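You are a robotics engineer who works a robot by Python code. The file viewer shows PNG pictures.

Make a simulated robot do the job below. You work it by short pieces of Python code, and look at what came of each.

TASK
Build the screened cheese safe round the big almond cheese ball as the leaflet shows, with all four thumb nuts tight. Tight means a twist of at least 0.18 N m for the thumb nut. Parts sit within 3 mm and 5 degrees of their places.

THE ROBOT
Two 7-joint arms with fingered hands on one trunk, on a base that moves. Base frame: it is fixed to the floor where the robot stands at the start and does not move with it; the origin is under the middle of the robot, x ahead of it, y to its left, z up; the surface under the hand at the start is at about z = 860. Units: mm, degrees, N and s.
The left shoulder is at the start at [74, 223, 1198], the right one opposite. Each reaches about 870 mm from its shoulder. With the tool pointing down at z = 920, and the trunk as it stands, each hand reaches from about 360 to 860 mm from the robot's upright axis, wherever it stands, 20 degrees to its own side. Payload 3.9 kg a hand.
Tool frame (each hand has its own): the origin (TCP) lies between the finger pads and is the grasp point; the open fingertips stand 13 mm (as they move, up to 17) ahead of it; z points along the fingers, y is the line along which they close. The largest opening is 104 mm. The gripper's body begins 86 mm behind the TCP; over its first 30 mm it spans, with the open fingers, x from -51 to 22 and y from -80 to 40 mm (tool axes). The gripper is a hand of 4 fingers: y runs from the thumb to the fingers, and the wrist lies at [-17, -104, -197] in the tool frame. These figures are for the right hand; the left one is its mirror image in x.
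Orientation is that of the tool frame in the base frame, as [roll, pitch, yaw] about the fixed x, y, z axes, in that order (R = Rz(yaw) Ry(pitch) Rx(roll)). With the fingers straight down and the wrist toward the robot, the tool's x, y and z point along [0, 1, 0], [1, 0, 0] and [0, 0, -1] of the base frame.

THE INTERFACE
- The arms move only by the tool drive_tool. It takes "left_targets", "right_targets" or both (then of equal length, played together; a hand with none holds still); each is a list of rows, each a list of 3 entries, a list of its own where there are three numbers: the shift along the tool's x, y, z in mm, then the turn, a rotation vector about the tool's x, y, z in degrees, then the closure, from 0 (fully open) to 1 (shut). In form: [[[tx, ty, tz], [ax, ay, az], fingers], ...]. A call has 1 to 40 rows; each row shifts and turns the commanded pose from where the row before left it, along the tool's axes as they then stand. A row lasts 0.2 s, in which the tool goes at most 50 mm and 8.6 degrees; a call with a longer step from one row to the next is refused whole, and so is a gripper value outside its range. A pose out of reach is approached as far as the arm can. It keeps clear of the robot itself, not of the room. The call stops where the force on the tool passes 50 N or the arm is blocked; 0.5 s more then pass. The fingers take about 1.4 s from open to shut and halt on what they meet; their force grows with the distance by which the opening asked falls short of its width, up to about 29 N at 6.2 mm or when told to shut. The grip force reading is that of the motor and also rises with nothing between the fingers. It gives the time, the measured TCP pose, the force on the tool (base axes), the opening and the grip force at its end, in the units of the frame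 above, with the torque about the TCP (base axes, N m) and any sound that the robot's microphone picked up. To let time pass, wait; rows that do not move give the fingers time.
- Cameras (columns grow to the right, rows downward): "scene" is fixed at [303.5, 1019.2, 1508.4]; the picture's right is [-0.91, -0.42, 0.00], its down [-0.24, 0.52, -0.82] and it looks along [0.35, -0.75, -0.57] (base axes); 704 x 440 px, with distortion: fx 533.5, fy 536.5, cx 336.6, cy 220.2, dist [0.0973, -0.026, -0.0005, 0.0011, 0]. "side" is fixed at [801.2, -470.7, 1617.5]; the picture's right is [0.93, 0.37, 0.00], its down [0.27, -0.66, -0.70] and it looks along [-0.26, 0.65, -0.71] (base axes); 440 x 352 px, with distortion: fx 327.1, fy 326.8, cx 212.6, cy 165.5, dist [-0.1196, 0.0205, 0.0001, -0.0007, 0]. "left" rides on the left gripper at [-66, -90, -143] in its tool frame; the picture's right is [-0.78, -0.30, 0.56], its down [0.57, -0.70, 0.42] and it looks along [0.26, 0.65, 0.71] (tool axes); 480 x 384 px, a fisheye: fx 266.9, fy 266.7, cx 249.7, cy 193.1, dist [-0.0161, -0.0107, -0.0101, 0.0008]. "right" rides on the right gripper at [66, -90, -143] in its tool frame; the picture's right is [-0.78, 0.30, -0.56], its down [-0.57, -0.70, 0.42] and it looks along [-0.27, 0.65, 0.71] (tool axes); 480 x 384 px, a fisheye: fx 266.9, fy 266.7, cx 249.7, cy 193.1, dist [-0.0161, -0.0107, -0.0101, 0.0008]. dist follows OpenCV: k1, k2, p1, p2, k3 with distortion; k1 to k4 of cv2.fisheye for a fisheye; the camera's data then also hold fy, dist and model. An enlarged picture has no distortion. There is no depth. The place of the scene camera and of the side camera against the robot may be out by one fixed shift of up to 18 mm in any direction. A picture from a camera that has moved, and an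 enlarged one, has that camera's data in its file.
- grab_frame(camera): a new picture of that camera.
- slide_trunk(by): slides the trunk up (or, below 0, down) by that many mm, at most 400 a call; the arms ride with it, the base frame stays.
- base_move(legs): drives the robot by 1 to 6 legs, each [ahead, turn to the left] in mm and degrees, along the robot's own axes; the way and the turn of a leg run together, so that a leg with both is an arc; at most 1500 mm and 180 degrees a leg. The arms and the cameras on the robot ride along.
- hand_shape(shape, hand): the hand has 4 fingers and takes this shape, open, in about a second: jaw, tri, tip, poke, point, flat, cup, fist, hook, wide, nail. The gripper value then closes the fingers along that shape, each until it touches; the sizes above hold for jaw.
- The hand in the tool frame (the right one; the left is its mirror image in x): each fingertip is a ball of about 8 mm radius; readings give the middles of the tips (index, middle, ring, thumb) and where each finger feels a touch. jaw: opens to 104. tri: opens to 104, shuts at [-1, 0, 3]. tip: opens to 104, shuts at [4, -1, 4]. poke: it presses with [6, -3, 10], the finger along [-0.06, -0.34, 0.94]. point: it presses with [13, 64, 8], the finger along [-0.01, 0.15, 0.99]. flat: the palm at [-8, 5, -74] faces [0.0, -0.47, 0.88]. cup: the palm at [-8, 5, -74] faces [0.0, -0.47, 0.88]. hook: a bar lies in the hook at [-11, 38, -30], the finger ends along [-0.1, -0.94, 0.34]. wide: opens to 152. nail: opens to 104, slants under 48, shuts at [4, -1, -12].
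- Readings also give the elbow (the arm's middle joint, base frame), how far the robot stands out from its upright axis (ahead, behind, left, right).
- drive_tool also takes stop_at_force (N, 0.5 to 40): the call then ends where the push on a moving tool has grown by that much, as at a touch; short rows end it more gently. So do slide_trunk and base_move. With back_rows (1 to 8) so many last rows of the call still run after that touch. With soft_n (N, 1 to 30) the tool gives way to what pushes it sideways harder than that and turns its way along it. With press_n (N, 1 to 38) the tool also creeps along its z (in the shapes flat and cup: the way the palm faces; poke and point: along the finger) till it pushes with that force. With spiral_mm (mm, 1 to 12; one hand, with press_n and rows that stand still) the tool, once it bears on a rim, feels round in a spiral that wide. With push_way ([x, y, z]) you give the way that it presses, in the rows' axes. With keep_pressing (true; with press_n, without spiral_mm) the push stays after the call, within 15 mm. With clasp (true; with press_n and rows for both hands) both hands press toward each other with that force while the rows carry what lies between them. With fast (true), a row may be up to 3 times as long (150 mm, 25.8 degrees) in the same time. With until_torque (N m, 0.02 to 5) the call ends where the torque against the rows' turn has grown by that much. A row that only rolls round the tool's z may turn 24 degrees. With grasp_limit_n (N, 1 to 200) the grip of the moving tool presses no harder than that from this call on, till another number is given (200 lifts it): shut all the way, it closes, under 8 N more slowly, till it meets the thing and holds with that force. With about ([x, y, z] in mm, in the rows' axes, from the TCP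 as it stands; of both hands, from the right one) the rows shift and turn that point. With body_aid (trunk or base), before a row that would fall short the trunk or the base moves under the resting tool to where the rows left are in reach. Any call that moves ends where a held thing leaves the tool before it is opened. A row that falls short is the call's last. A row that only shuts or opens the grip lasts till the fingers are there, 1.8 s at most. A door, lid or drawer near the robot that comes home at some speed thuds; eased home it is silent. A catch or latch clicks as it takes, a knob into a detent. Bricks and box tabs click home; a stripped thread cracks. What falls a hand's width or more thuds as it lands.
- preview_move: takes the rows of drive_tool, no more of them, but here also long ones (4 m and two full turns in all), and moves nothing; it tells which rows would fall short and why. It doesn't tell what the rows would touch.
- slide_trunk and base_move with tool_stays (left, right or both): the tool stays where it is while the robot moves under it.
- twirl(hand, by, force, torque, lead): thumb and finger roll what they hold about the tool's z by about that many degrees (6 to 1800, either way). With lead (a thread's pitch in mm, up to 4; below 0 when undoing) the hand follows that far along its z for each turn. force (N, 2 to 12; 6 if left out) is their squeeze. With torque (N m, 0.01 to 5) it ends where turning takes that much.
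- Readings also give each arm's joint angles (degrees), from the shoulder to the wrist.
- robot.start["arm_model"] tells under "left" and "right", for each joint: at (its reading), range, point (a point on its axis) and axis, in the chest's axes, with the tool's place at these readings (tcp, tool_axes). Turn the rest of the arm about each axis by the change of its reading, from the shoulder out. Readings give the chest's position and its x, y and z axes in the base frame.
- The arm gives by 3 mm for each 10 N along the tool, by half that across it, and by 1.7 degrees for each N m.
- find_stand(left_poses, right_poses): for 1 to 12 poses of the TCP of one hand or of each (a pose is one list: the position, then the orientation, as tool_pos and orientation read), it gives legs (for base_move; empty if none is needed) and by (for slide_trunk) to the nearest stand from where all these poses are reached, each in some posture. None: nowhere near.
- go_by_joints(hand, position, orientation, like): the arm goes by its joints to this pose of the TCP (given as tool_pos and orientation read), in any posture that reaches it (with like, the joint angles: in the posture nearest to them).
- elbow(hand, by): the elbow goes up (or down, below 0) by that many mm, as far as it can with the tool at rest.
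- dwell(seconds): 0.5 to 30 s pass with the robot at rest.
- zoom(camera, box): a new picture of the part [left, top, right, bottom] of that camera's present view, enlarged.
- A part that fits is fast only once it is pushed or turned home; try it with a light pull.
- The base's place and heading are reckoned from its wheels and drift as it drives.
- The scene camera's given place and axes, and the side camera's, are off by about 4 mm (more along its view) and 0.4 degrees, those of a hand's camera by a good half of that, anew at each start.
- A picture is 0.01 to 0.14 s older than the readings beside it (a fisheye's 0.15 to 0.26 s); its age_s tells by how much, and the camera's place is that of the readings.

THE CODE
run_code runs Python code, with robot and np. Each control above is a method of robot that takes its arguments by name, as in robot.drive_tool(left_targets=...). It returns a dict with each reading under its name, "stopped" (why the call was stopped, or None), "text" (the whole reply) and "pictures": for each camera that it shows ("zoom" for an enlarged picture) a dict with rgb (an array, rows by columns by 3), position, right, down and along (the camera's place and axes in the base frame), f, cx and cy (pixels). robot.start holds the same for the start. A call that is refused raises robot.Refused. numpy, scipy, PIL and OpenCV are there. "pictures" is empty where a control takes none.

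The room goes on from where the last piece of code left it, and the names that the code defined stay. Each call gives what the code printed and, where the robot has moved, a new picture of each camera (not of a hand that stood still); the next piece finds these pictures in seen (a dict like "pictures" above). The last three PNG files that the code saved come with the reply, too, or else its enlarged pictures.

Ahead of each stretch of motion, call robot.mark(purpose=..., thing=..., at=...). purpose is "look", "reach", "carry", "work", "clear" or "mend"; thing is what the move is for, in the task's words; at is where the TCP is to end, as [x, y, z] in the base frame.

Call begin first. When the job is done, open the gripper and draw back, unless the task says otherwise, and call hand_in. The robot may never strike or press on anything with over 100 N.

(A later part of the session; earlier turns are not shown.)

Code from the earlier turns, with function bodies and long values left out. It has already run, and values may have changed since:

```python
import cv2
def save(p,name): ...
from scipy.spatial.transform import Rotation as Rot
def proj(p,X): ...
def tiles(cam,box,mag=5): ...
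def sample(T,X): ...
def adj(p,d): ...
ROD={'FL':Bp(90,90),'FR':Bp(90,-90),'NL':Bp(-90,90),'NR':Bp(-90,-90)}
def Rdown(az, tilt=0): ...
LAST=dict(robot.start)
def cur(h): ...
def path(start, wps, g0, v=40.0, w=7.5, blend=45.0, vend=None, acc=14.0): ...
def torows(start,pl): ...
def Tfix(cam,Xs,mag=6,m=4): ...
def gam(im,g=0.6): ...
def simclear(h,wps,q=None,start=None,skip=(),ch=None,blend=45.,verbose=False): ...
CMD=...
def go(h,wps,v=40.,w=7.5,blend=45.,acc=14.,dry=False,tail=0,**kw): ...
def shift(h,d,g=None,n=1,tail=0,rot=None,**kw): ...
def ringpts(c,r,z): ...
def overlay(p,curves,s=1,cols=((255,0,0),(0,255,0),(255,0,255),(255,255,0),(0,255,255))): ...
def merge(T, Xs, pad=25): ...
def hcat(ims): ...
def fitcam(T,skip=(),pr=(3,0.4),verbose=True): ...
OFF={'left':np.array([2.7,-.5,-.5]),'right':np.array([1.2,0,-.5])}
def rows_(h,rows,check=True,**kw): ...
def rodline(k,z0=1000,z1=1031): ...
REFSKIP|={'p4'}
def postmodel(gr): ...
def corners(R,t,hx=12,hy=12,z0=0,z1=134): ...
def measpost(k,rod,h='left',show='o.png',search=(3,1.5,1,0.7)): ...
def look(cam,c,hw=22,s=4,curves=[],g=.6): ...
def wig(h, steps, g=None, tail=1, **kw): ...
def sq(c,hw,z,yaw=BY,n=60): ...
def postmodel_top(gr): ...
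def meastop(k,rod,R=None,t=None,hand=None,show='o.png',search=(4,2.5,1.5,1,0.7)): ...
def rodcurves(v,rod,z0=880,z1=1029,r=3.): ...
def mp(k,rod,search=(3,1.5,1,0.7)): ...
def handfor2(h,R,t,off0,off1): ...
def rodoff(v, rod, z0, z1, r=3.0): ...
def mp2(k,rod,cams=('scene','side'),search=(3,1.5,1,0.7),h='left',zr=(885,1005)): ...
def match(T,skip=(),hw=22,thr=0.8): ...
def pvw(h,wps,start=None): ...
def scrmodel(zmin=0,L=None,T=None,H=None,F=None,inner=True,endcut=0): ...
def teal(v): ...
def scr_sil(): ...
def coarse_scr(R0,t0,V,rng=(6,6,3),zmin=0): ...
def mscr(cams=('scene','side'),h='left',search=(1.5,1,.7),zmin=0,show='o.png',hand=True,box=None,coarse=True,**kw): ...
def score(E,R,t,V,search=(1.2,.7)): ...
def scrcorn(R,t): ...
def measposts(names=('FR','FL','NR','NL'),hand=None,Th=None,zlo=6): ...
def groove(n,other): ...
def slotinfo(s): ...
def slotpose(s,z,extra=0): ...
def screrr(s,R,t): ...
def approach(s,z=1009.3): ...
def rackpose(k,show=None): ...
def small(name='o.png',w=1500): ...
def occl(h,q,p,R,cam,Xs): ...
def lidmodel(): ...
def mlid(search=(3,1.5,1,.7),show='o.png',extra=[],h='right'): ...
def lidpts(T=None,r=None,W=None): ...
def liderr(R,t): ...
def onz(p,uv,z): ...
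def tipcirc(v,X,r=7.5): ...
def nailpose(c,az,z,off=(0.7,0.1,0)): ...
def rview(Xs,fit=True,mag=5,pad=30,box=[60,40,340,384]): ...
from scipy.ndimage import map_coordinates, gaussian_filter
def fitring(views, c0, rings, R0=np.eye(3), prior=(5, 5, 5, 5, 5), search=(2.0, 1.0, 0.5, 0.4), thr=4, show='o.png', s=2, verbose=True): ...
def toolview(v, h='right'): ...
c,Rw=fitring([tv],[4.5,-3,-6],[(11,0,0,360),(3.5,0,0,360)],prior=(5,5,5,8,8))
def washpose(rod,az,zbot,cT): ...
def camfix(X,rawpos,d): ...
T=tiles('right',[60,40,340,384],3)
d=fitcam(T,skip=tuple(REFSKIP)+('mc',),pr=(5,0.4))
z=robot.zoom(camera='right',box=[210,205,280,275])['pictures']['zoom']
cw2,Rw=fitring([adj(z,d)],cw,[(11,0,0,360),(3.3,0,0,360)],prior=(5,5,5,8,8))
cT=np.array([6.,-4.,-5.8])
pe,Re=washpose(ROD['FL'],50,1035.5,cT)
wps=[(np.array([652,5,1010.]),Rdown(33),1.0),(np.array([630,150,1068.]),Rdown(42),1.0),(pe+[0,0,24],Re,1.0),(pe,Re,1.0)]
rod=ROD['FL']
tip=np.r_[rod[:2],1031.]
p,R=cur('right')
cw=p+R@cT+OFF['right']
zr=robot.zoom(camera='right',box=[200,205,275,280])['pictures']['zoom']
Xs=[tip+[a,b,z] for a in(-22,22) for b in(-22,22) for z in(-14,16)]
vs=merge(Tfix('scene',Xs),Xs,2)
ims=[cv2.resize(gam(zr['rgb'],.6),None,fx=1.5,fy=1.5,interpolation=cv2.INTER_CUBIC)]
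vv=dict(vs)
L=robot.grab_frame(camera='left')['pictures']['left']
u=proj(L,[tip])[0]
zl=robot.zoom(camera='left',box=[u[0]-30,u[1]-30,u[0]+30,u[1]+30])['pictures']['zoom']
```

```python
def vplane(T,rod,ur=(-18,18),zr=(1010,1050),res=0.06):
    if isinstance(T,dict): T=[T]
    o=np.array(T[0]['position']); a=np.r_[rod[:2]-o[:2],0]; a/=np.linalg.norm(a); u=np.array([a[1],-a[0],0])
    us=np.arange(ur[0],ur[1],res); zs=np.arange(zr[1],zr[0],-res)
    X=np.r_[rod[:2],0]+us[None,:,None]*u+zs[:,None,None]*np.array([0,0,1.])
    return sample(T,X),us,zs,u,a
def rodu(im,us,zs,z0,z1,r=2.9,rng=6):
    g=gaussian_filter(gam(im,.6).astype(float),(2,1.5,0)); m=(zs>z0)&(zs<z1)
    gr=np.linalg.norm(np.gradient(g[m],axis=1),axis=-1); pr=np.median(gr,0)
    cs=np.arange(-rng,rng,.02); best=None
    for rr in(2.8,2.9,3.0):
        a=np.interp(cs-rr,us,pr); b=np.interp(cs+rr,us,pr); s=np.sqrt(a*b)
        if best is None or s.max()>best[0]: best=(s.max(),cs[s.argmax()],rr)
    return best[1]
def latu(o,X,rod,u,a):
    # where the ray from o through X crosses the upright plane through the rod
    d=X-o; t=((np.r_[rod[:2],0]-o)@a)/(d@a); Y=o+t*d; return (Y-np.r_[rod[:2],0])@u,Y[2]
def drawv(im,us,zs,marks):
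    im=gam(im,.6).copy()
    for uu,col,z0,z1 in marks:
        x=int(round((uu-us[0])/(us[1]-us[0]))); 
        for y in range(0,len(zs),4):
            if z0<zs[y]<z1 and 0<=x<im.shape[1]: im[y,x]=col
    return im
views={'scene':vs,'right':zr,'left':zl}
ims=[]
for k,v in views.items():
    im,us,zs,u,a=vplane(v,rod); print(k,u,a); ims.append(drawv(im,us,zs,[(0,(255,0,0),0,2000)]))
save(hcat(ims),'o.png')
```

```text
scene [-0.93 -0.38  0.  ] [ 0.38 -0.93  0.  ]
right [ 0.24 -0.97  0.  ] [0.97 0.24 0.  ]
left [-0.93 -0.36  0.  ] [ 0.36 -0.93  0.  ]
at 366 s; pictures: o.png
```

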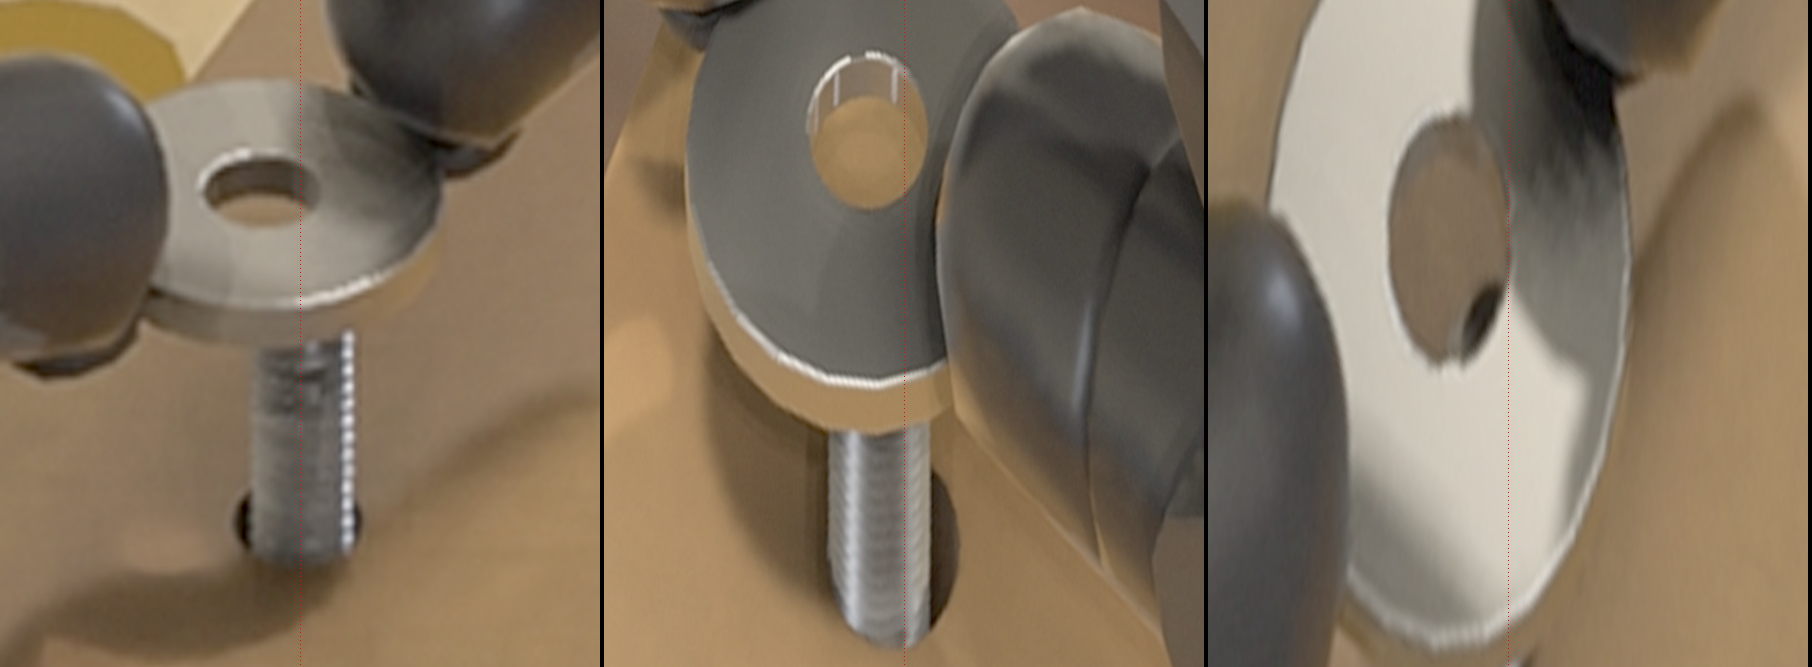

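```python
def touchmid(h='right'):
    t=[x for x in LAST[h+'_touch'] if isinstance(x,(list,tuple))] if not isinstance(LAST[h+'_touch'],str) else None
    return t
print(repr(LAST['right_touch']))
r=shift('right',[-2.15,-1.3,-2.5],n=1,tail=1)
def getviews(rod,cams=('scene','right'),zr=(1010,1050)):
    Xs=[np.r_[rod[:2],z]+[a,b,0] for a in(-16,16) for b in(-16,16) for z in zr]; V={}
    for cam in cams:
        if cam in('scene','side'): V[cam]=merge(Tfix(cam,Xs),Xs,2)
        else:
            L=robot.grab_frame(camera=cam)['pictures'][cam]; uv=proj(L,np.array(Xs)); b=[uv[:,0].min()-2,uv[:,1].min()-2,uv[:,0].max()+2,uv[:,1].max()+2]
            V[cam]=merge(tiles(cam,b,6),Xs,2)
    return V
def showv(V,rod,zr=(1010,1050),res=0.06,ur=(-18,18)):
    ims=[];out={}
    for k,v in V.items():
        im,us,zs,u,a=vplane(v,rod,ur=ur,zr=zr,res=res); out[k]=(im,us,zs,u,a); print(k,'u',u[:2])
        im=drawv(im,us,zs,[(0,(255,0,0),0,2000)])
        for zz in np.arange(np.ceil(zr[0]/5)*5,zr[1],5):
            y=int((zs[0]-zz)/res); im[y,:12]=(0,255,255); cv2.putText(im,'%d'%zz,(14,y+4),0,.4,(0,255,255),1)
        ims.append(im)
    save(hcat(ims),'o.png'); return out
V=getviews(rod); o_=showv(V,rod)
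```

```text
[[6.0, 7.5, -5.6], None, None, [5.8, -13.8, -4.8]]
right t 367.0 pos [ 580.9  345.8 1031.1] az 49.70 zax [ 0.01 -0.14] F [0.7, -0.1, -0.5] T [0.0, -0.04, -0.03] w 15.6 gf 5.3 stop None
   q [92.3, -6.4, -77.5, 61.0, 63.1, -54.9, 43.8] el [407.0, -75.4, 1236.2] chest [63.9, -0.3, 1244.6] tips [[8.1, 13.3, -12.9], [-10.5, -2.4, -55.7], [-29.8, -5.1, -63.2], [1.7, -19.1, -13.4]]
   > right_touch: [[5.9, 8.0, -5.4], -, -, [6.4, -14.1, -4.5]]
   > right joints allow a turn about the tool's z of: [20.0, -30.0]
   > stops so far: 1, the hardest at 57 N
   cmd [ 580.44  345.99 1030.7 ] meas-cmd [ 0.46 -0.19  0.4 ]
scene u [-0.93 -0.38]
right u [ 0.26 -0.97]
at 367 s; pictures: scene, side, o.png
```

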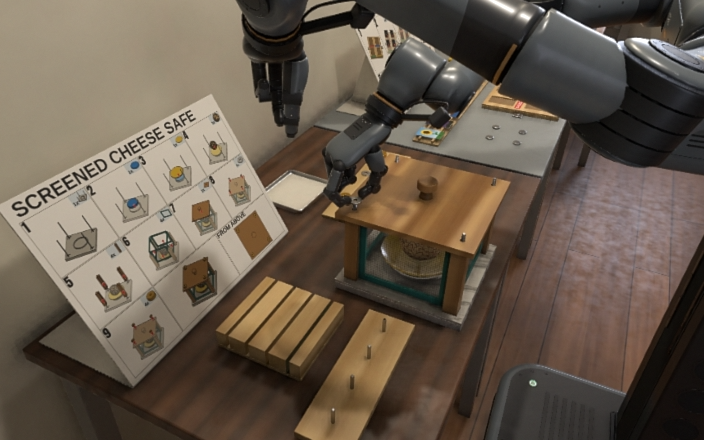

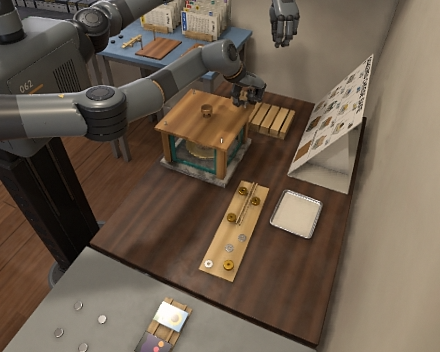

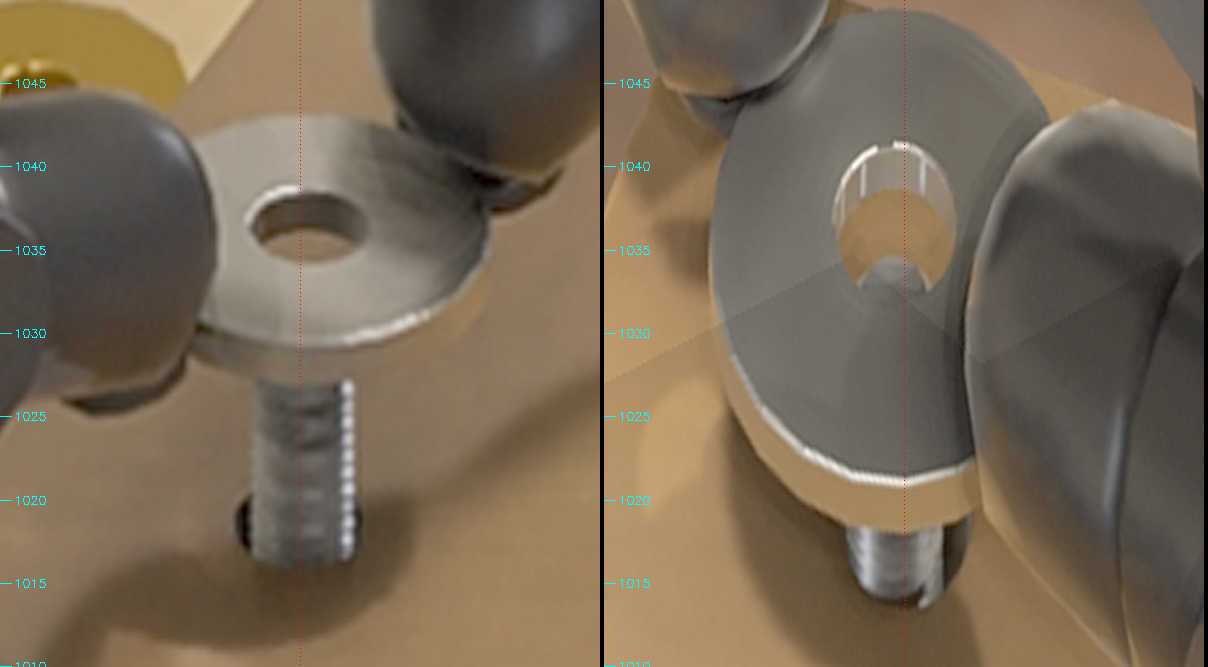

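```python
robot.mark(purpose='carry',thing='washer',at=[581,346,1016])
r=shift('right',[0.2,0.1,-15.0],n=6,tail=1,stop_at_force=3)
V=getviews(rod); o_=showv(V,rod,zr=(1000,1040))
```

```text
right t 368.6 pos [ 581.   347.5 1015. ] az 49.70 zax [ 0.01 -0.14] F [0.5, -0.6, -0.8] T [0.01, 0.01, 0.03] w 14.1 gf 5.5 stop None
   q [99.1, -5.3, -87.2, 61.2, 72.2, -47.8, 47.5] el [404.2, -69.7, 1261.5] chest [64.3, 1.3, 1239.7] tips [[8.0, 12.6, -11.8], [-10.5, -2.4, -55.7], [-29.8, -5.1, -63.2], [1.0, -17.8, -13.0]]
   > right_touch: [[6.1, 8.5, -5.9], -, -, [6.5, -14.2, -4.5]]
   > right joints allow a turn about the tool's z of: [10.0, -30.0]
   > stops so far: 1, the hardest at 57 N
   cmd [ 580.64  346.09 1015.7 ] meas-cmd [ 0.36  1.41 -0.7 ]
scene u [-0.93 -0.38]
right u [ 0.25 -0.97]
at 369 s; pictures: scene, right, side, o.png
```

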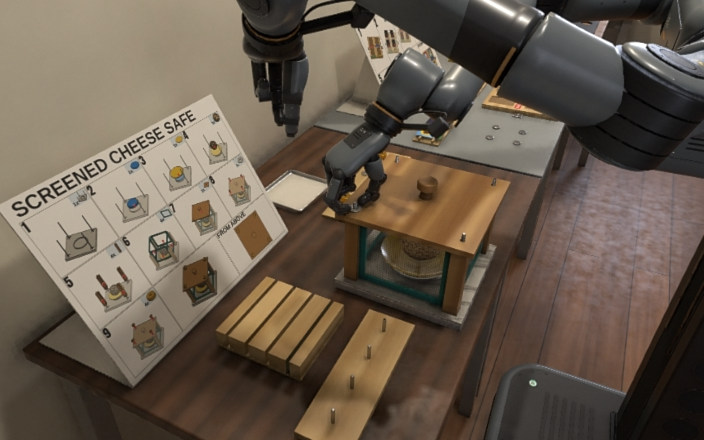

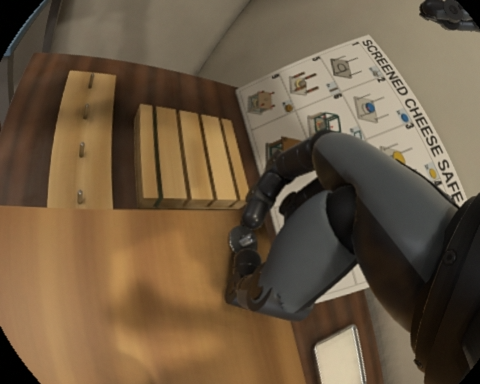

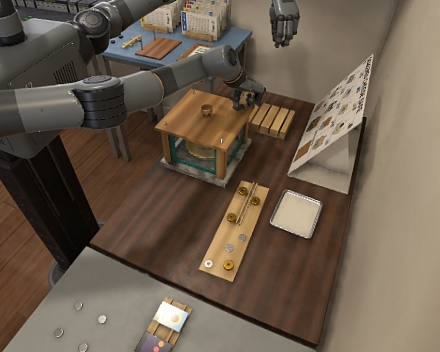

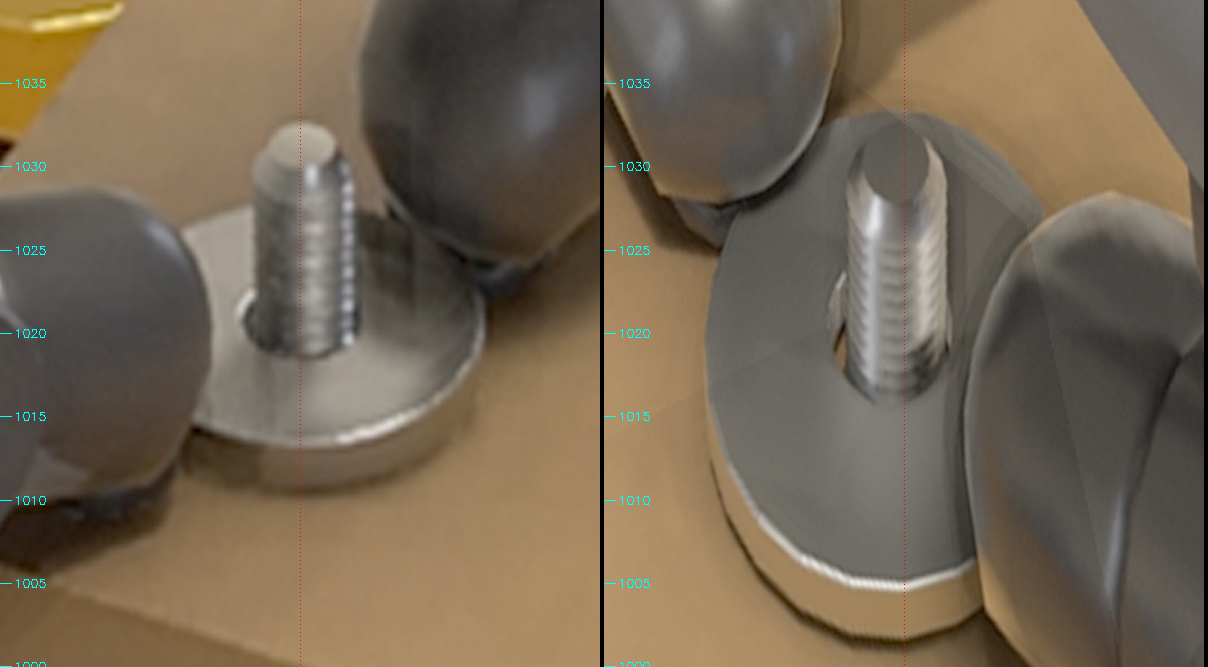

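```python
W={'w1':np.array([696.6,-9.9]),'w2':np.array([675.6,-51.0]),'w4':np.array([643.3,-112.8])}
pn,Rn=nailpose(W['w1'],30,869.5); print(pn)
p0,R0_=CMD['right']
wps=[(p0+[0,0,45],R0_,0.69),(np.array([655,160,1062.]),Rdown(40),0.69),(pn+[0,8,70],Rn,0.69),(pn,Rn,0.69)]
simclear('right',wps); 
robot.mark(purpose='clear',thing='washer',at=(p0+[0,0,45]).round().tolist())
r=rows_('right',[[[0,0,0],[0,0,0],0.69]])
robot.mark(purpose='reach',thing='washer',at=pn.round().tolist())
r=go('right',wps,v=38,blend=25,tail=1)
```

```text
[699.01 -13.98 869.5 ]
 clear [(46, 'rodFL', 'knuck', [581.0, 347.0, 1025.0]), (54, 'lid', 'knuck', [581.0, 347.0, 1025.0]), (63, 'post3', 'knuck', [581.0, 347.0, 1025.0])] 
  end q [ 73.  42. -97.  91.  44. -35.  61.] el [ 415. -334. 1203.] margins [ 68.  18.  50.  46.  90.  63. 111.]
right t 370.0 pos [ 581.1  347.4 1014.8] az 49.70 zax [ 0.01 -0.14] F [-0.2, -0.2, -0.2] T [0.01, -0.01, 0.0] w 31.2 gf 0.2 stop None
   q [99.0, -5.3, -87.1, 61.2, 72.1, -47.8, 47.5] el [404.2, -69.7, 1261.5] chest [64.4, 1.2, 1239.8] tips [[9.0, 23.0, -11.0], [-10.4, -4.4, -46.2], [-30.5, -6.8, -53.0], [0.0, -24.8, -12.2]]
   > left_mean force: [-0.11, 0.22, -0.01]
   > right_mean force: [0.25, 0.08, -0.16]
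   > right joints allow a turn about the tool's z of: [10.0, -30.0]
   > stops so far: 1, the hardest at 57 N
   cmd [ 580.64  346.09 1015.7 ] meas-cmd [ 0.46  1.31 -0.9 ]
right t 374.0 pos [699.7 -13.9 869.5] az 30.20 zax [ 0.05 -0.09] F [0.1, 0.9, 0.1] T [0.01, 0.01, -0.03] w 31.3 gf 0.1 stop None
   q [74.8, 41.7, -99.2, 89.9, 44.1, -33.6, 63.3] el [417.8, -330.6, 1212.3] chest [63.9, 1.9, 1242.8] tips [[9.0, 23.0, -11.0], [-10.4, -4.4, -46.2], [-30.5, -6.8, -53.0], [0.0, -24.8, -12.2]]
   > right joints allow a turn about the tool's z of: [120.0, -20.0]
   > stops so far: 1, the hardest at 57 N
   cmd [699.01 -13.98 869.5 ] meas-cmd [0.69 0.08 0.  ]
at 374 s; pictures: scene, right, side
```

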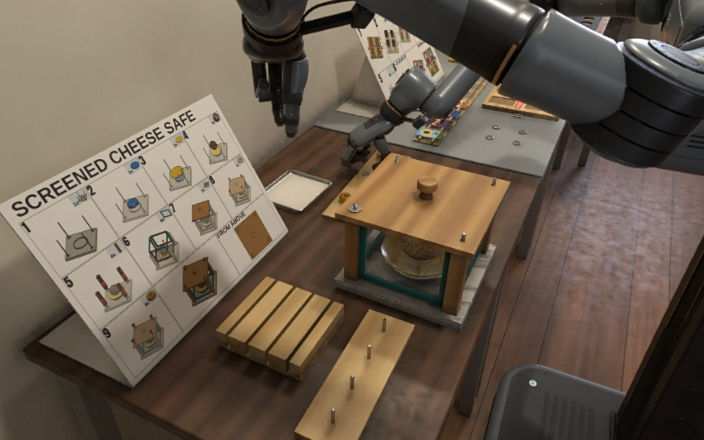

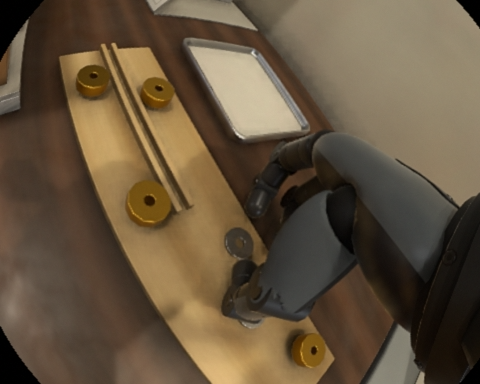

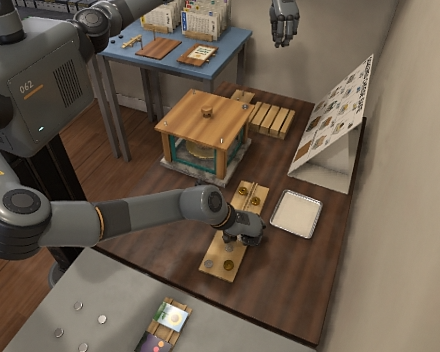

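```python
def washintool(ztop=869.3,guess=(5.3,-3)):
    p,R=cur('right'); zt=(p[2]+OFF['right'][2])-ztop-0.7
    z=robot.zoom(camera='right',box=[205,205,275,275])['pictures']['zoom']; tv=toolview(z)
    c,Rw=fitring([tv],[guess[0],guess[1],zt],[(11,0,0,360),(3.45,0,0,360)],prior=(20,20,.02,.3,.3),search=(3,2,1,.5,.4))
    return c
c=washintool(); 
```

```text
centre [ 7.55 -2.13 -1.  ] tilt [1.89 1.05] inl [(114, 163)]
at 374 s; pictures: o.png
```

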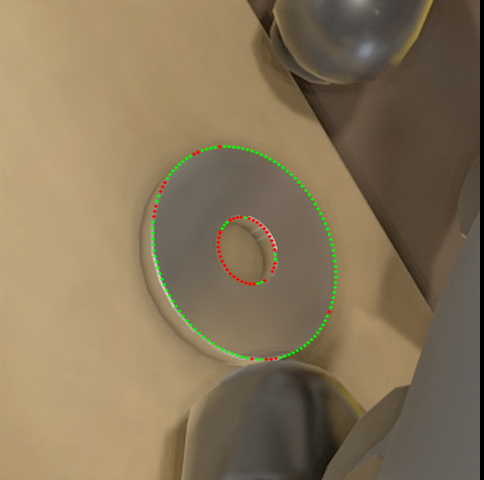

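```python
def nailgrab(c,tgt=(5.3,-2.8),zc=863.2):
    p,R=CMD['right']; d=R@np.array([c[0]-tgt[0],c[1]-tgt[1],0]); d[2]=zc-p[2]
    shift('right',d,n=2,stop_at_force=5)
    rows_('right',[[[0,0,0],[0,0,0],0.69]]*2,press_n=3)
    r=rows_('right',[[[0,0,0],[0,0,0],1.0]]*4,press_n=3,grasp_limit_n=5)
    return r
r=nailgrab(c); REFSKIP.add('w1')
z=robot.zoom(camera='right',box=[205,205,275,275])['pictures']['zoom']; save(gam(z['rgb'],.6),'o.png')
```

```text
right t 374.9 pos [698.  -11.4 864.3] az 30.20 zax [ 0.14 -0.04] F [0.1, -1.1, 0.8] T [-0.02, 0.01, -0.01] w 31.5 gf 0.0 stop None
   q [74.1, 40.9, -99.1, 89.0, 43.3, -33.4, 63.6] el [414.3, -327.8, 1205.5] chest [63.7, 1.8, 1242.9] tips [[8.3, 22.2, -11.0], [-10.4, -4.4, -46.2], [-30.5, -6.8, -53.0], [0.0, -24.8, -12.2]]
   > right_touch: [[13.0, 16.6, -3.3], -, -, -]
   > right joints allow a turn about the tool's z of: [110.0, -20.0]
   > stops so far: 1, the hardest at 57 N
   cmd [698.46 -11.7  863.2 ] meas-cmd [-0.46  0.3   1.1 ]
  resync; cmd was [698.46 -11.7  863.2 ]
right t 375.5 pos [697.8 -11.4 863.9] az 30.20 zax [ 0.14 -0.04] F [-0.2, -0.3, 3.0] T [0.02, -0.03, 0.01] w 32.2 gf 0.0 stop None
   q [74.1, 40.9, -99.1, 88.9, 43.4, -33.4, 63.6] el [414.3, -327.8, 1205.5] chest [63.4, 1.7, 1242.9] tips [[8.3, 22.8, -11.7], [-10.4, -4.4, -46.2], [-30.5, -6.8, -53.0], [0.0, -24.8, -12.2]]
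   > left_mean force: [-0.16, -0.38, 0.1]
   > right_mean force: [0.3, 0.03, 1.28]
   > right_touch: [[13.2, 18.0, -5.1], -, -, [5.7, -19.8, -4.1]]
   > right joints allow a turn about the tool's z of: [110.0, -20.0]
   > stops so far: 1, the hardest at 57 N
   cmd [698.29 -11.29 862.48] meas-cmd [-0.49 -0.11  1.42]
  resync; cmd was [698.29 -11.29 862.48]
right t 376.8 pos [698.9 -11.8 861.9] az 30.20 zax [ 0.14 -0.04] F [0.5, -0.2, 2.7] T [0.0, 0.02, 0.0] w 17.0 gf 5.8 stop None
   q [74.0, 40.8, -99.1, 88.9, 43.4, -33.4, 63.5] el [414.3, -327.8, 1205.5] chest [63.5, 1.8, 1242.8] tips [[7.6, 14.1, -12.1], [-10.6, -4.0, -47.3], [-30.3, -7.2, -56.4], [0.4, -18.8, -12.8]]
   > left_mean force: [0.16, -0.11, -0.15]
   > right_mean force: [-0.19, -0.31, 2.89]
   > right_touch: [[4.7, 9.5, -4.4], -, -, [4.6, -13.5, -5.6]]
   > right joints allow a turn about the tool's z of: [110.0, -20.0]
   > stops so far: 1, the hardest at 57 N
   cmd [698.08 -11.39 862.35] meas-cmd [ 0.82 -0.41 -0.45]
at 377 s; pictures: scene, right, side, o.png
```

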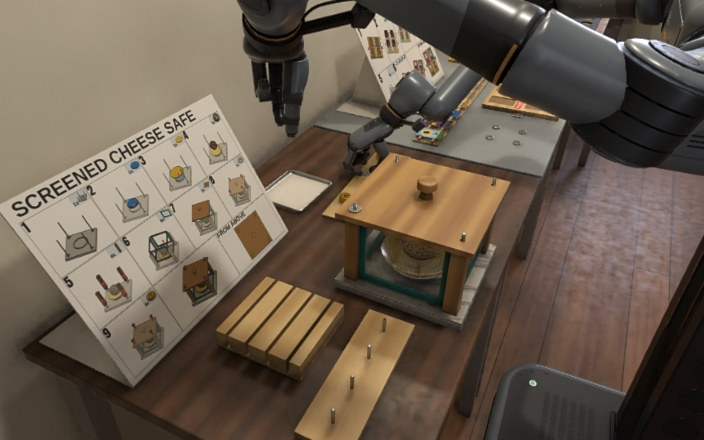

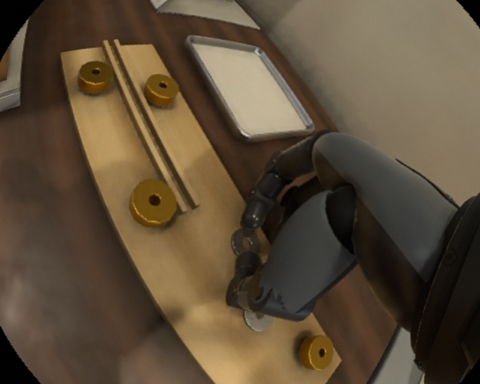

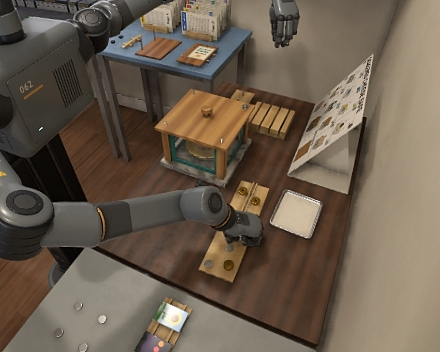

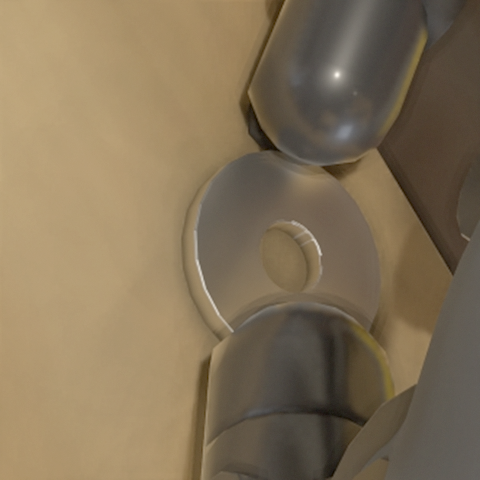

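```python
def inhand():
    t=[x for x in LAST['right_touch'] if x is not None]
    z=robot.zoom(camera='right',box=[205,205,275,275])['pictures']['zoom']; tv=toolview(z)
    c,Rw=fitring([tv],[5.3,-4.5,-6.5],[(11,0,0,360),(3.45,0,0,360)],prior=(20,20,.02,2,2),search=(3,2,1,.5,.4))
    cT=c+np.array([0.2,2.2,0.7]); print('touch mid',np.mean(t,0),'cT',cT); return cT
cT=inhand()
p0,R0_=CMD['right']
for az in(50,60,70,80):
    pe,Re=washpose(ROD['NL'],az,1034.5,cT)
    wps=[(p0+[0,0,40],R0_,1.0),(np.array([670,25,1030.]),Rdown(33),1.0),(np.array([560,170,1085.]),Rdown(45),1.0),(pe+[0,0,42],Re,1.0),(pe,Re,1.0)]
    print(az,pe); simclear('right',wps); go('right',wps,v=36,blend=30,dry=True)
```

```text
centre [ 3.71 -2.16 -6.5 ] tilt [0.72 1.06] inl [(101, 139)]
touch mid [ 4.65 -2.   -5.  ] cT [ 3.91  0.04 -5.8 ]
50 [ 398.64  354.93 1032.2 ]
 clear [(52, 'rodNL', 'knuck', [399.0, 355.0, 1032.0]), (61, 'lid', 'knuck', [399.0, 355.0, 1032.0]), (69, 'post1', 'knuck', [399.0, 355.0, 1032.0])] 
  end q [107.  -2. -88.  93.  60. -58.  81.] el [ 405.  -74. 1307.] margins [61. 21. 48. 33. 98. 55. 91.]
21 rows; every row is in reach
60 [ 399.03  355.49 1032.2 ]
 clear [(52, 'rodNL', 'knuck', [399.0, 355.0, 1032.0]), (61, 'lid', 'knuck', [399.0, 355.0, 1032.0]), (69, 'post1', 'knuck', [399.0, 355.0, 1032.0])] 
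  end q [106.   0. -88.  93.  62. -52.  70.] el [ 411.  -84. 1304.] margins [ 62.  23.  48.  33.  98.  60. 102.]
21 rows; every row is in reach
70 [ 399.33  356.1  1032.2 ]
 clear [(52, 'rodNL', 'knuck', [399.0, 356.0, 1032.0]), (61, 'lid', 'knuck', [399.0, 356.0, 1032.0]), (69, 'post1', 'knuck', [399.0, 356.0, 1032.0])] 
  end q [104.   1. -87.  93.  66. -46.  57.] el [ 414.  -91. 1301.] margins [ 63.  24.  48.  33.  93.  62. 109.]
21 rows; every row is in reach
80 [ 399.51  356.76 1032.2 ]
 clear [(52, 'rodNL', 'knuck', [400.0, 357.0, 1032.0]), (61, 'lid', 'knuck', [400.0, 357.0, 1032.0]), (69, 'post1', 'knuck', [400.0, 357.0, 1032.0])] 
  end q [103.   2. -86.  91.  73. -42.  41.] el [ 416.  -94. 1297.] margins [ 64.  25.  48.  33.  87.  63. 109.]
21 rows; every row is in reach
at 377 s; pictures: scene, side, o.png
```

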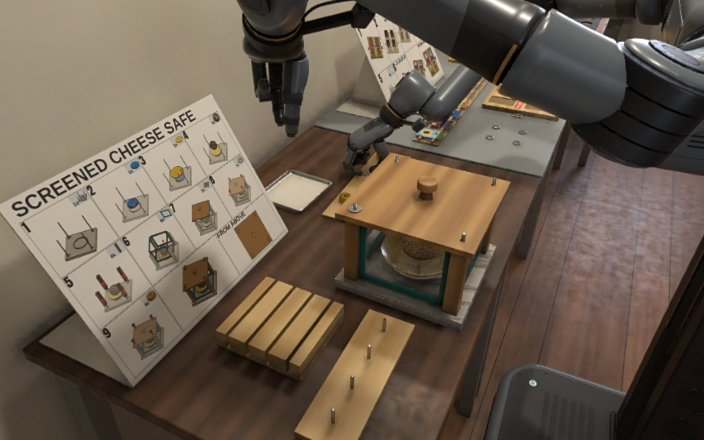

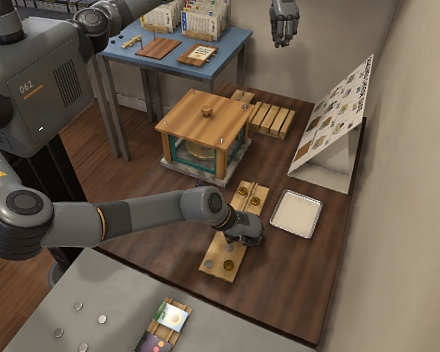

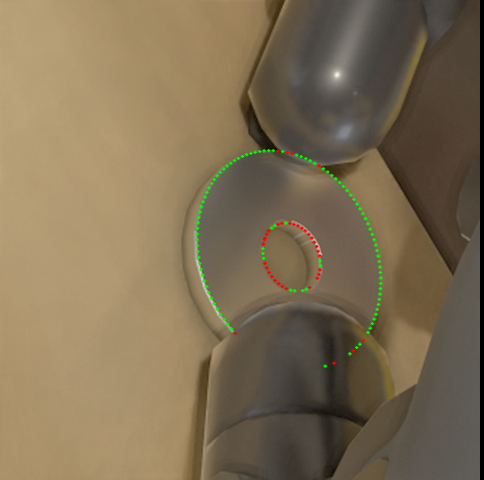

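```python
cT=np.array([4.6,-1.3,-6.4]); rod=ROD['NL']
pe,Re=washpose(rod,50,1034.5,cT)
robot.mark(purpose='carry',thing='washer',at=pe.round().tolist())
def liftcarry(wps,**kw):
    p0,R0_=CMD['right']; rows=torows(CMD['right'],[(p0+[0,0,z],R0_,1.0) for z in(8,16,26)])
    st=(p0+[0,0,26],R0_); rows+=torows(st,path(st,wps,1.0,36,7.5,30,acc=14.)); rows+=[[[0,0,0],[0,0,0],1.0]]
    return rows_('right',rows,**kw)
r=liftcarry([(np.array([685,10,1010.]),Rdown(32),1.0),(np.array([560,170,1088.]),Rdown(42),1.0),(pe+[0,0,44],Re,1.0),(pe,Re,1.0)])
V=getviews(rod); o_=showv(V,rod)
```

```text
right t 382.1 pos [ 400.7  354.8 1029.7] az 50.00 zax [ 0.08 -0.06] F [0.3, 0.8, 0.3] T [0.0, -0.02, -0.04] w 14.5 gf 5.6 stop None
   q [108.9, -1.7, -89.1, 92.8, 61.1, -56.1, 81.9] el [402.8, -74.6, 1310.4] chest [65.8, 1.3, 1240.8] tips [[7.9, 12.9, -12.5], [-11.1, -3.0, -55.1], [-29.8, -5.5, -62.7], [0.6, -19.2, -12.9]]
   > right_touch: [[4.2, 7.4, -3.7], -, -, [2.8, -12.1, -5.1]]
   > right joints allow a turn about the tool's z of: [0.0, -80.0]
   > stops so far: 1, the hardest at 57 N
   cmd [ 400.03  355.51 1031.6 ] meas-cmd [ 0.67 -0.71 -1.9 ]
scene u [-0.99 -0.14]
right u [ 0.27 -0.96]
at 382 s; pictures: scene, right, side, o.png
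```

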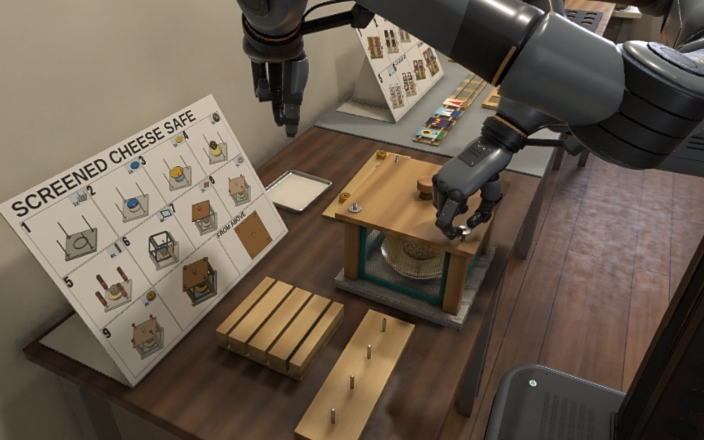

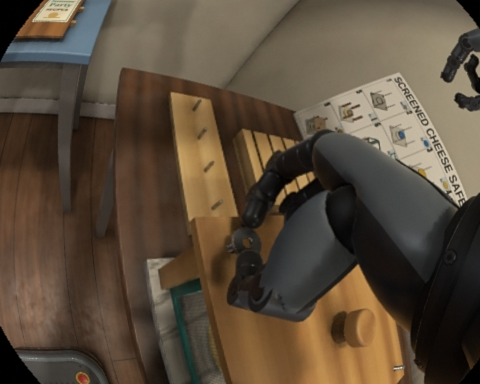

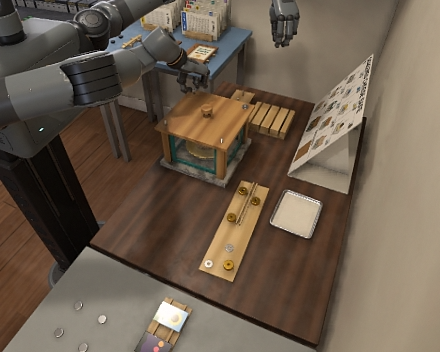

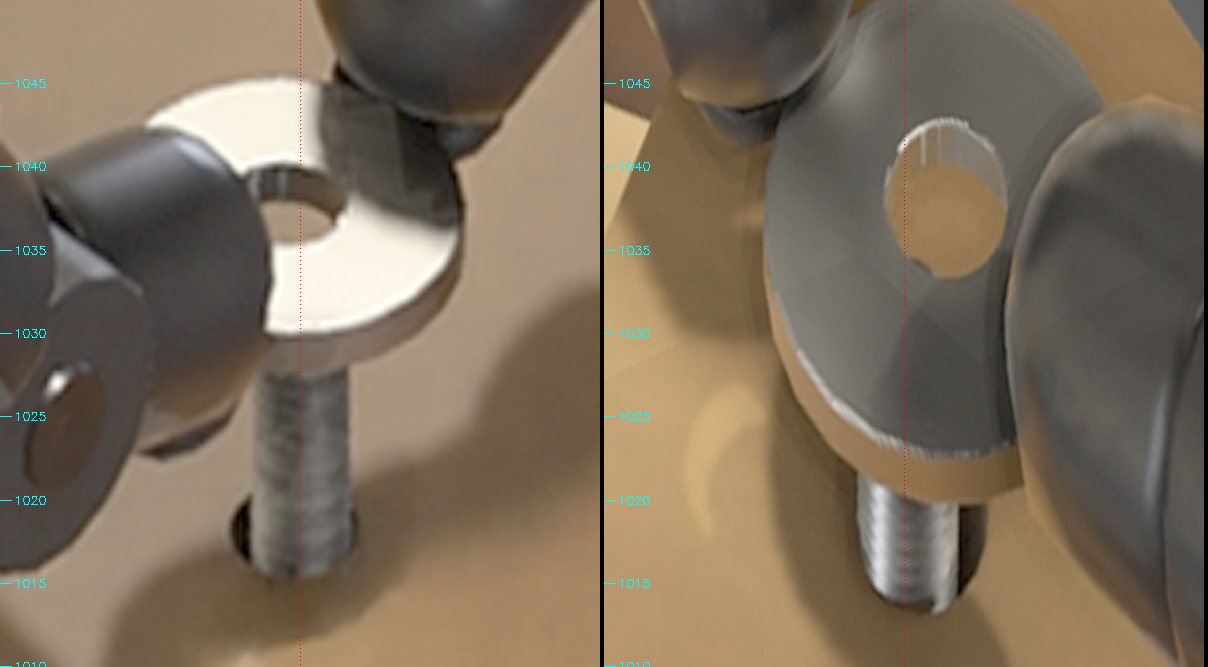

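```python
def solve2(u1,d1,u2,d2): return np.linalg.solve(np.array([u1,u2]),[d1,d2])
r=shift('right',[-1.3,2.0,-0.5],n=1,tail=1)
V=getviews(rod); o_=showv(V,rod)
```

```text
right t 382.8 pos [ 397.8  357.4 1030.4] az 50.00 zax [0. 0.] F [0.6, -0.5, -0.6] T [0.03, 0.01, 0.03] w 14.5 gf 5.1 stop None
   q [110.0, -2.3, -89.9, 92.2, 61.7, -55.0, 82.7] el [397.3, -72.6, 1321.1] chest [63.7, 0.8, 1243.2] tips [[7.9, 12.9, -12.5], [-11.1, -3.0, -55.1], [-29.8, -5.5, -62.7], [0.6, -19.2, -12.9]]
   > right_touch: [[4.4, 8.3, -3.9], -, -, [2.9, -13.2, -4.1]]
   > right joints allow a turn about the tool's z of: [0.0, -80.0]
   > stops so far: 1, the hardest at 57 N
   cmd [ 398.73  357.51 1031.1 ] meas-cmd [-0.93 -0.11 -0.7 ]
scene u [-0.99 -0.14]
right u [ 0.24 -0.97]
at 383 s; pictures: scene, side, o.png
```

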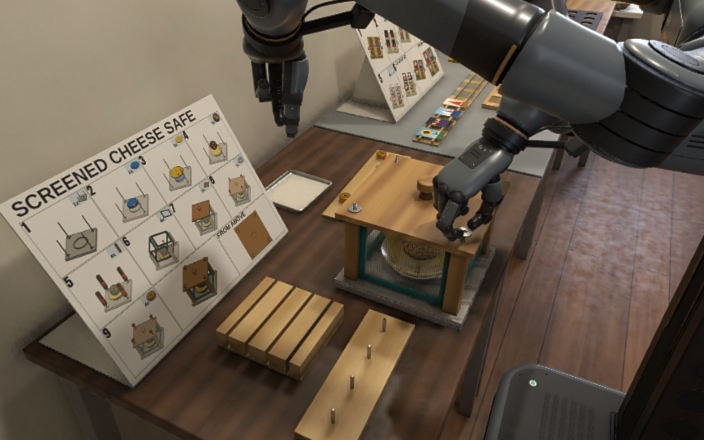

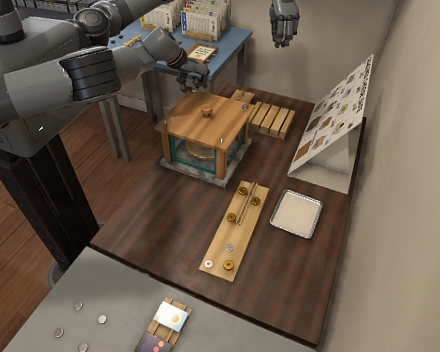

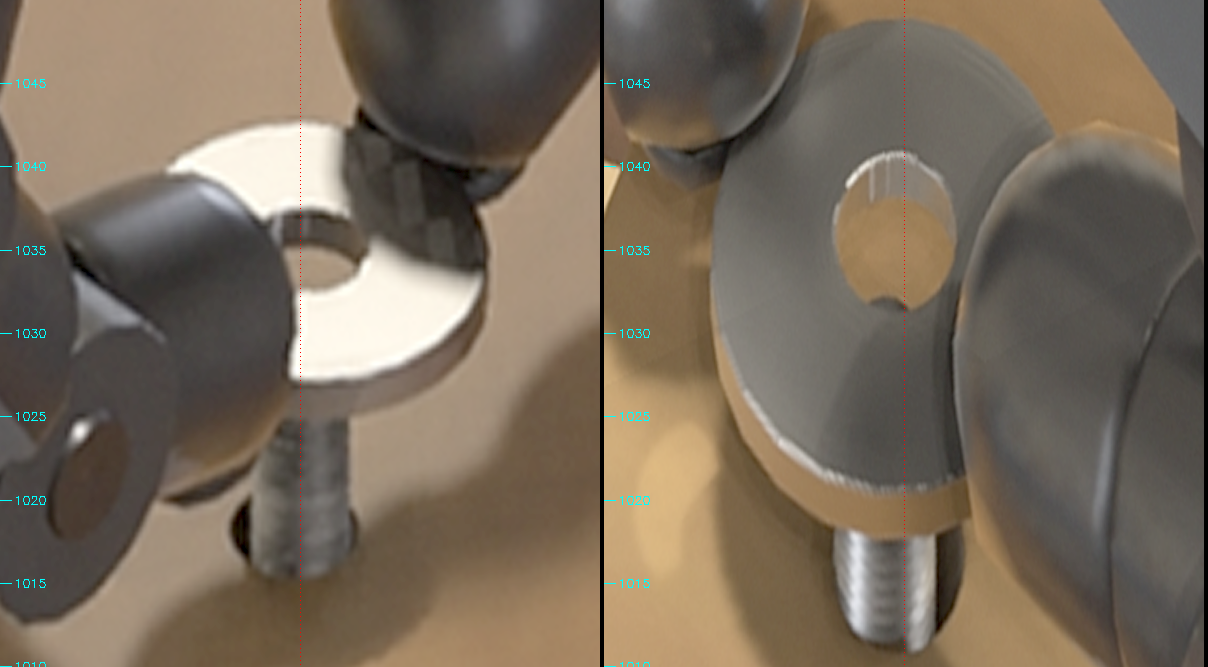

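```python
robot.mark(purpose='carry',thing='washer',at=[399,358,1017])
r=wig('right',[([0.3,0.4,-1.6],[0,0,0])]+[([0,0,-2.5],[0,0,0])]*5,stop_at_force=3)
V=getviews(rod); o_=showv(V,rod,zr=(1000,1040))
```

```text
right t 384.3 pos [ 399.8  357.7 1016.8] az 49.90 zax [-0.08  0.06] F [-0.7, -0.2, -0.1] T [0.0, 0.0, 0.03] w 14.5 gf 4.6 stop None
   q [111.1, -3.1, -92.3, 91.6, 61.5, -52.6, 84.6] el [397.6, -62.9, 1319.5] chest [63.1, 0.0, 1242.4] tips [[7.9, 12.9, -12.5], [-11.1, -3.0, -55.1], [-29.8, -5.5, -62.7], [0.6, -19.2, -12.9]]
   > right_touch: [[3.1, 7.6, -5.0], -, -, [2.7, -13.5, -4.7]]
   > right joints allow a turn about the tool's z of: [0.0, -70.0]
   > stops so far: 1, the hardest at 57 N
   cmd [ 399.03  357.91 1017.  ] meas-cmd [ 0.77 -0.21 -0.2 ]
scene u [-0.99 -0.14]
right u [ 0.24 -0.97]
at 384 s; pictures: scene, right, side, o.png
```

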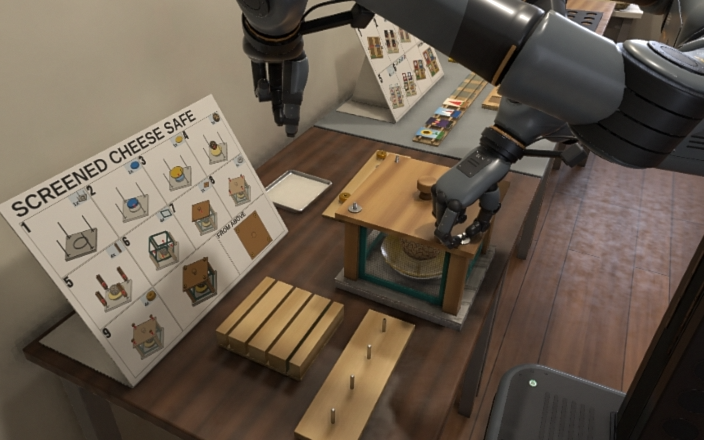

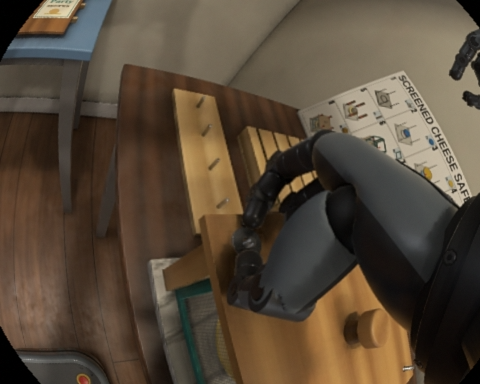

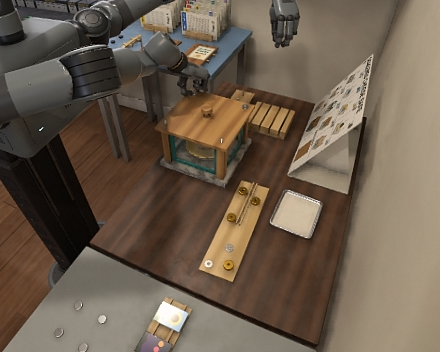

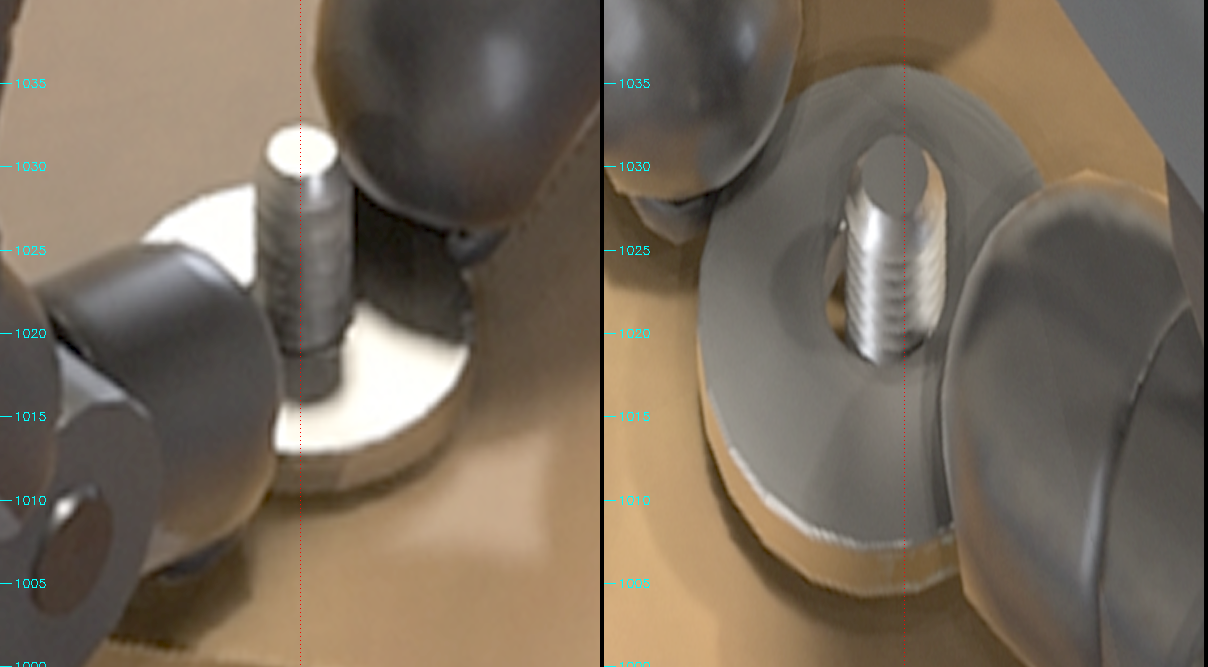

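```python
pn,Rn=nailpose(W['w2']+[-0.5,1.2],30,869.5); print(pn)
p0,R0_=CMD['right']
wps=[(p0+[0,0,62],R0_,0.69),(np.array([560,170,1090.]),Rdown(42),0.69),(np.array([665,-10,1030.]),Rdown(33),0.69),(pn+[0,0,60],Rn,0.69),(pn,Rn,0.69)]
simclear('right',wps); go('right',wps,v=38,blend=25,dry=True)
robot.mark(purpose='clear',thing='washer',at=(p0+[0,0,62]).round().tolist())
r=rows_('right',[[[0,0,0],[0,0,0],0.69]])
robot.mark(purpose='reach',thing='washer',at=pn.round().tolist())
r=go('right',wps,v=38,blend=25,tail=1)
c=washintool()
```

```text
[677.51 -53.88 869.5 ]
 clear [(47, 'rodNL', 'knuck', [400.0, 358.0, 1026.0]), (55, 'lid', 'knuck', [400.0, 358.0, 1026.0]), (64, 'post1', 'knuck', [400.0, 358.0, 1026.0])] 
  end q [  76.   50. -104.   97.   39.  -31.   69.] el [ 403. -364. 1231.] margins [56. 21. 43. 31. 96. 59. 88.]
21 rows; every row is in reach
right t 385.7 pos [ 399.8  358.1 1016.8] az 50.00 zax [-0.08  0.06] F [0.8, 0.2, -0.4] T [0.01, 0.0, -0.01] w 31.9 gf 0.1 stop None
   q [111.1, -3.2, -92.3, 91.6, 61.5, -52.6, 84.5] el [396.5, -65.3, 1317.8] chest [63.1, 0.1, 1242.4] tips [[8.9, 22.3, -11.9], [-11.1, -2.8, -45.4], [-29.6, -7.0, -54.2], [0.4, -25.1, -13.8]]
   > left_mean force: [-0.06, -0.05, 0.27]
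   > right_mean force: [-0.06, -0.45, -0.15]
   > right joints allow a turn about the tool's z of: [0.0, -70.0]
   > stops so far: 1, the hardest at 57 N
   cmd [ 399.03  357.91 1017.  ] meas-cmd [ 0.77  0.19 -0.2 ]
right t 390.2 pos [677.6 -53.5 869.9] az 30.10 zax [-0.14  0.04] F [-0.4, -1.0, 0.0] T [-0.01, 0.01, -0.03] w 32.0 gf 0.1 stop None
   q [76.5, 49.2, -104.6, 97.1, 39.1, -30.3, 69.1] el [404.3, -365.5, 1231.7] chest [63.8, 0.3, 1244.3] tips [[8.9, 22.3, -11.9], [-11.1, -2.8, -45.4], [-29.6, -7.0, -54.2], [0.4, -25.1, -13.8]]
   > right joints allow a turn about the tool's z of: [140.0, -20.0]
   > stops so far: 1, the hardest at 57 N
   cmd [677.51 -53.88 869.5 ] meas-cmd [0.09 0.38 0.4 ]
centre [ 3.32 -2.37 -0.6 ] tilt [ 17.85 -10.33] inl [(35, 54)]
at 390 s; pictures: scene, right, side, o.png
```

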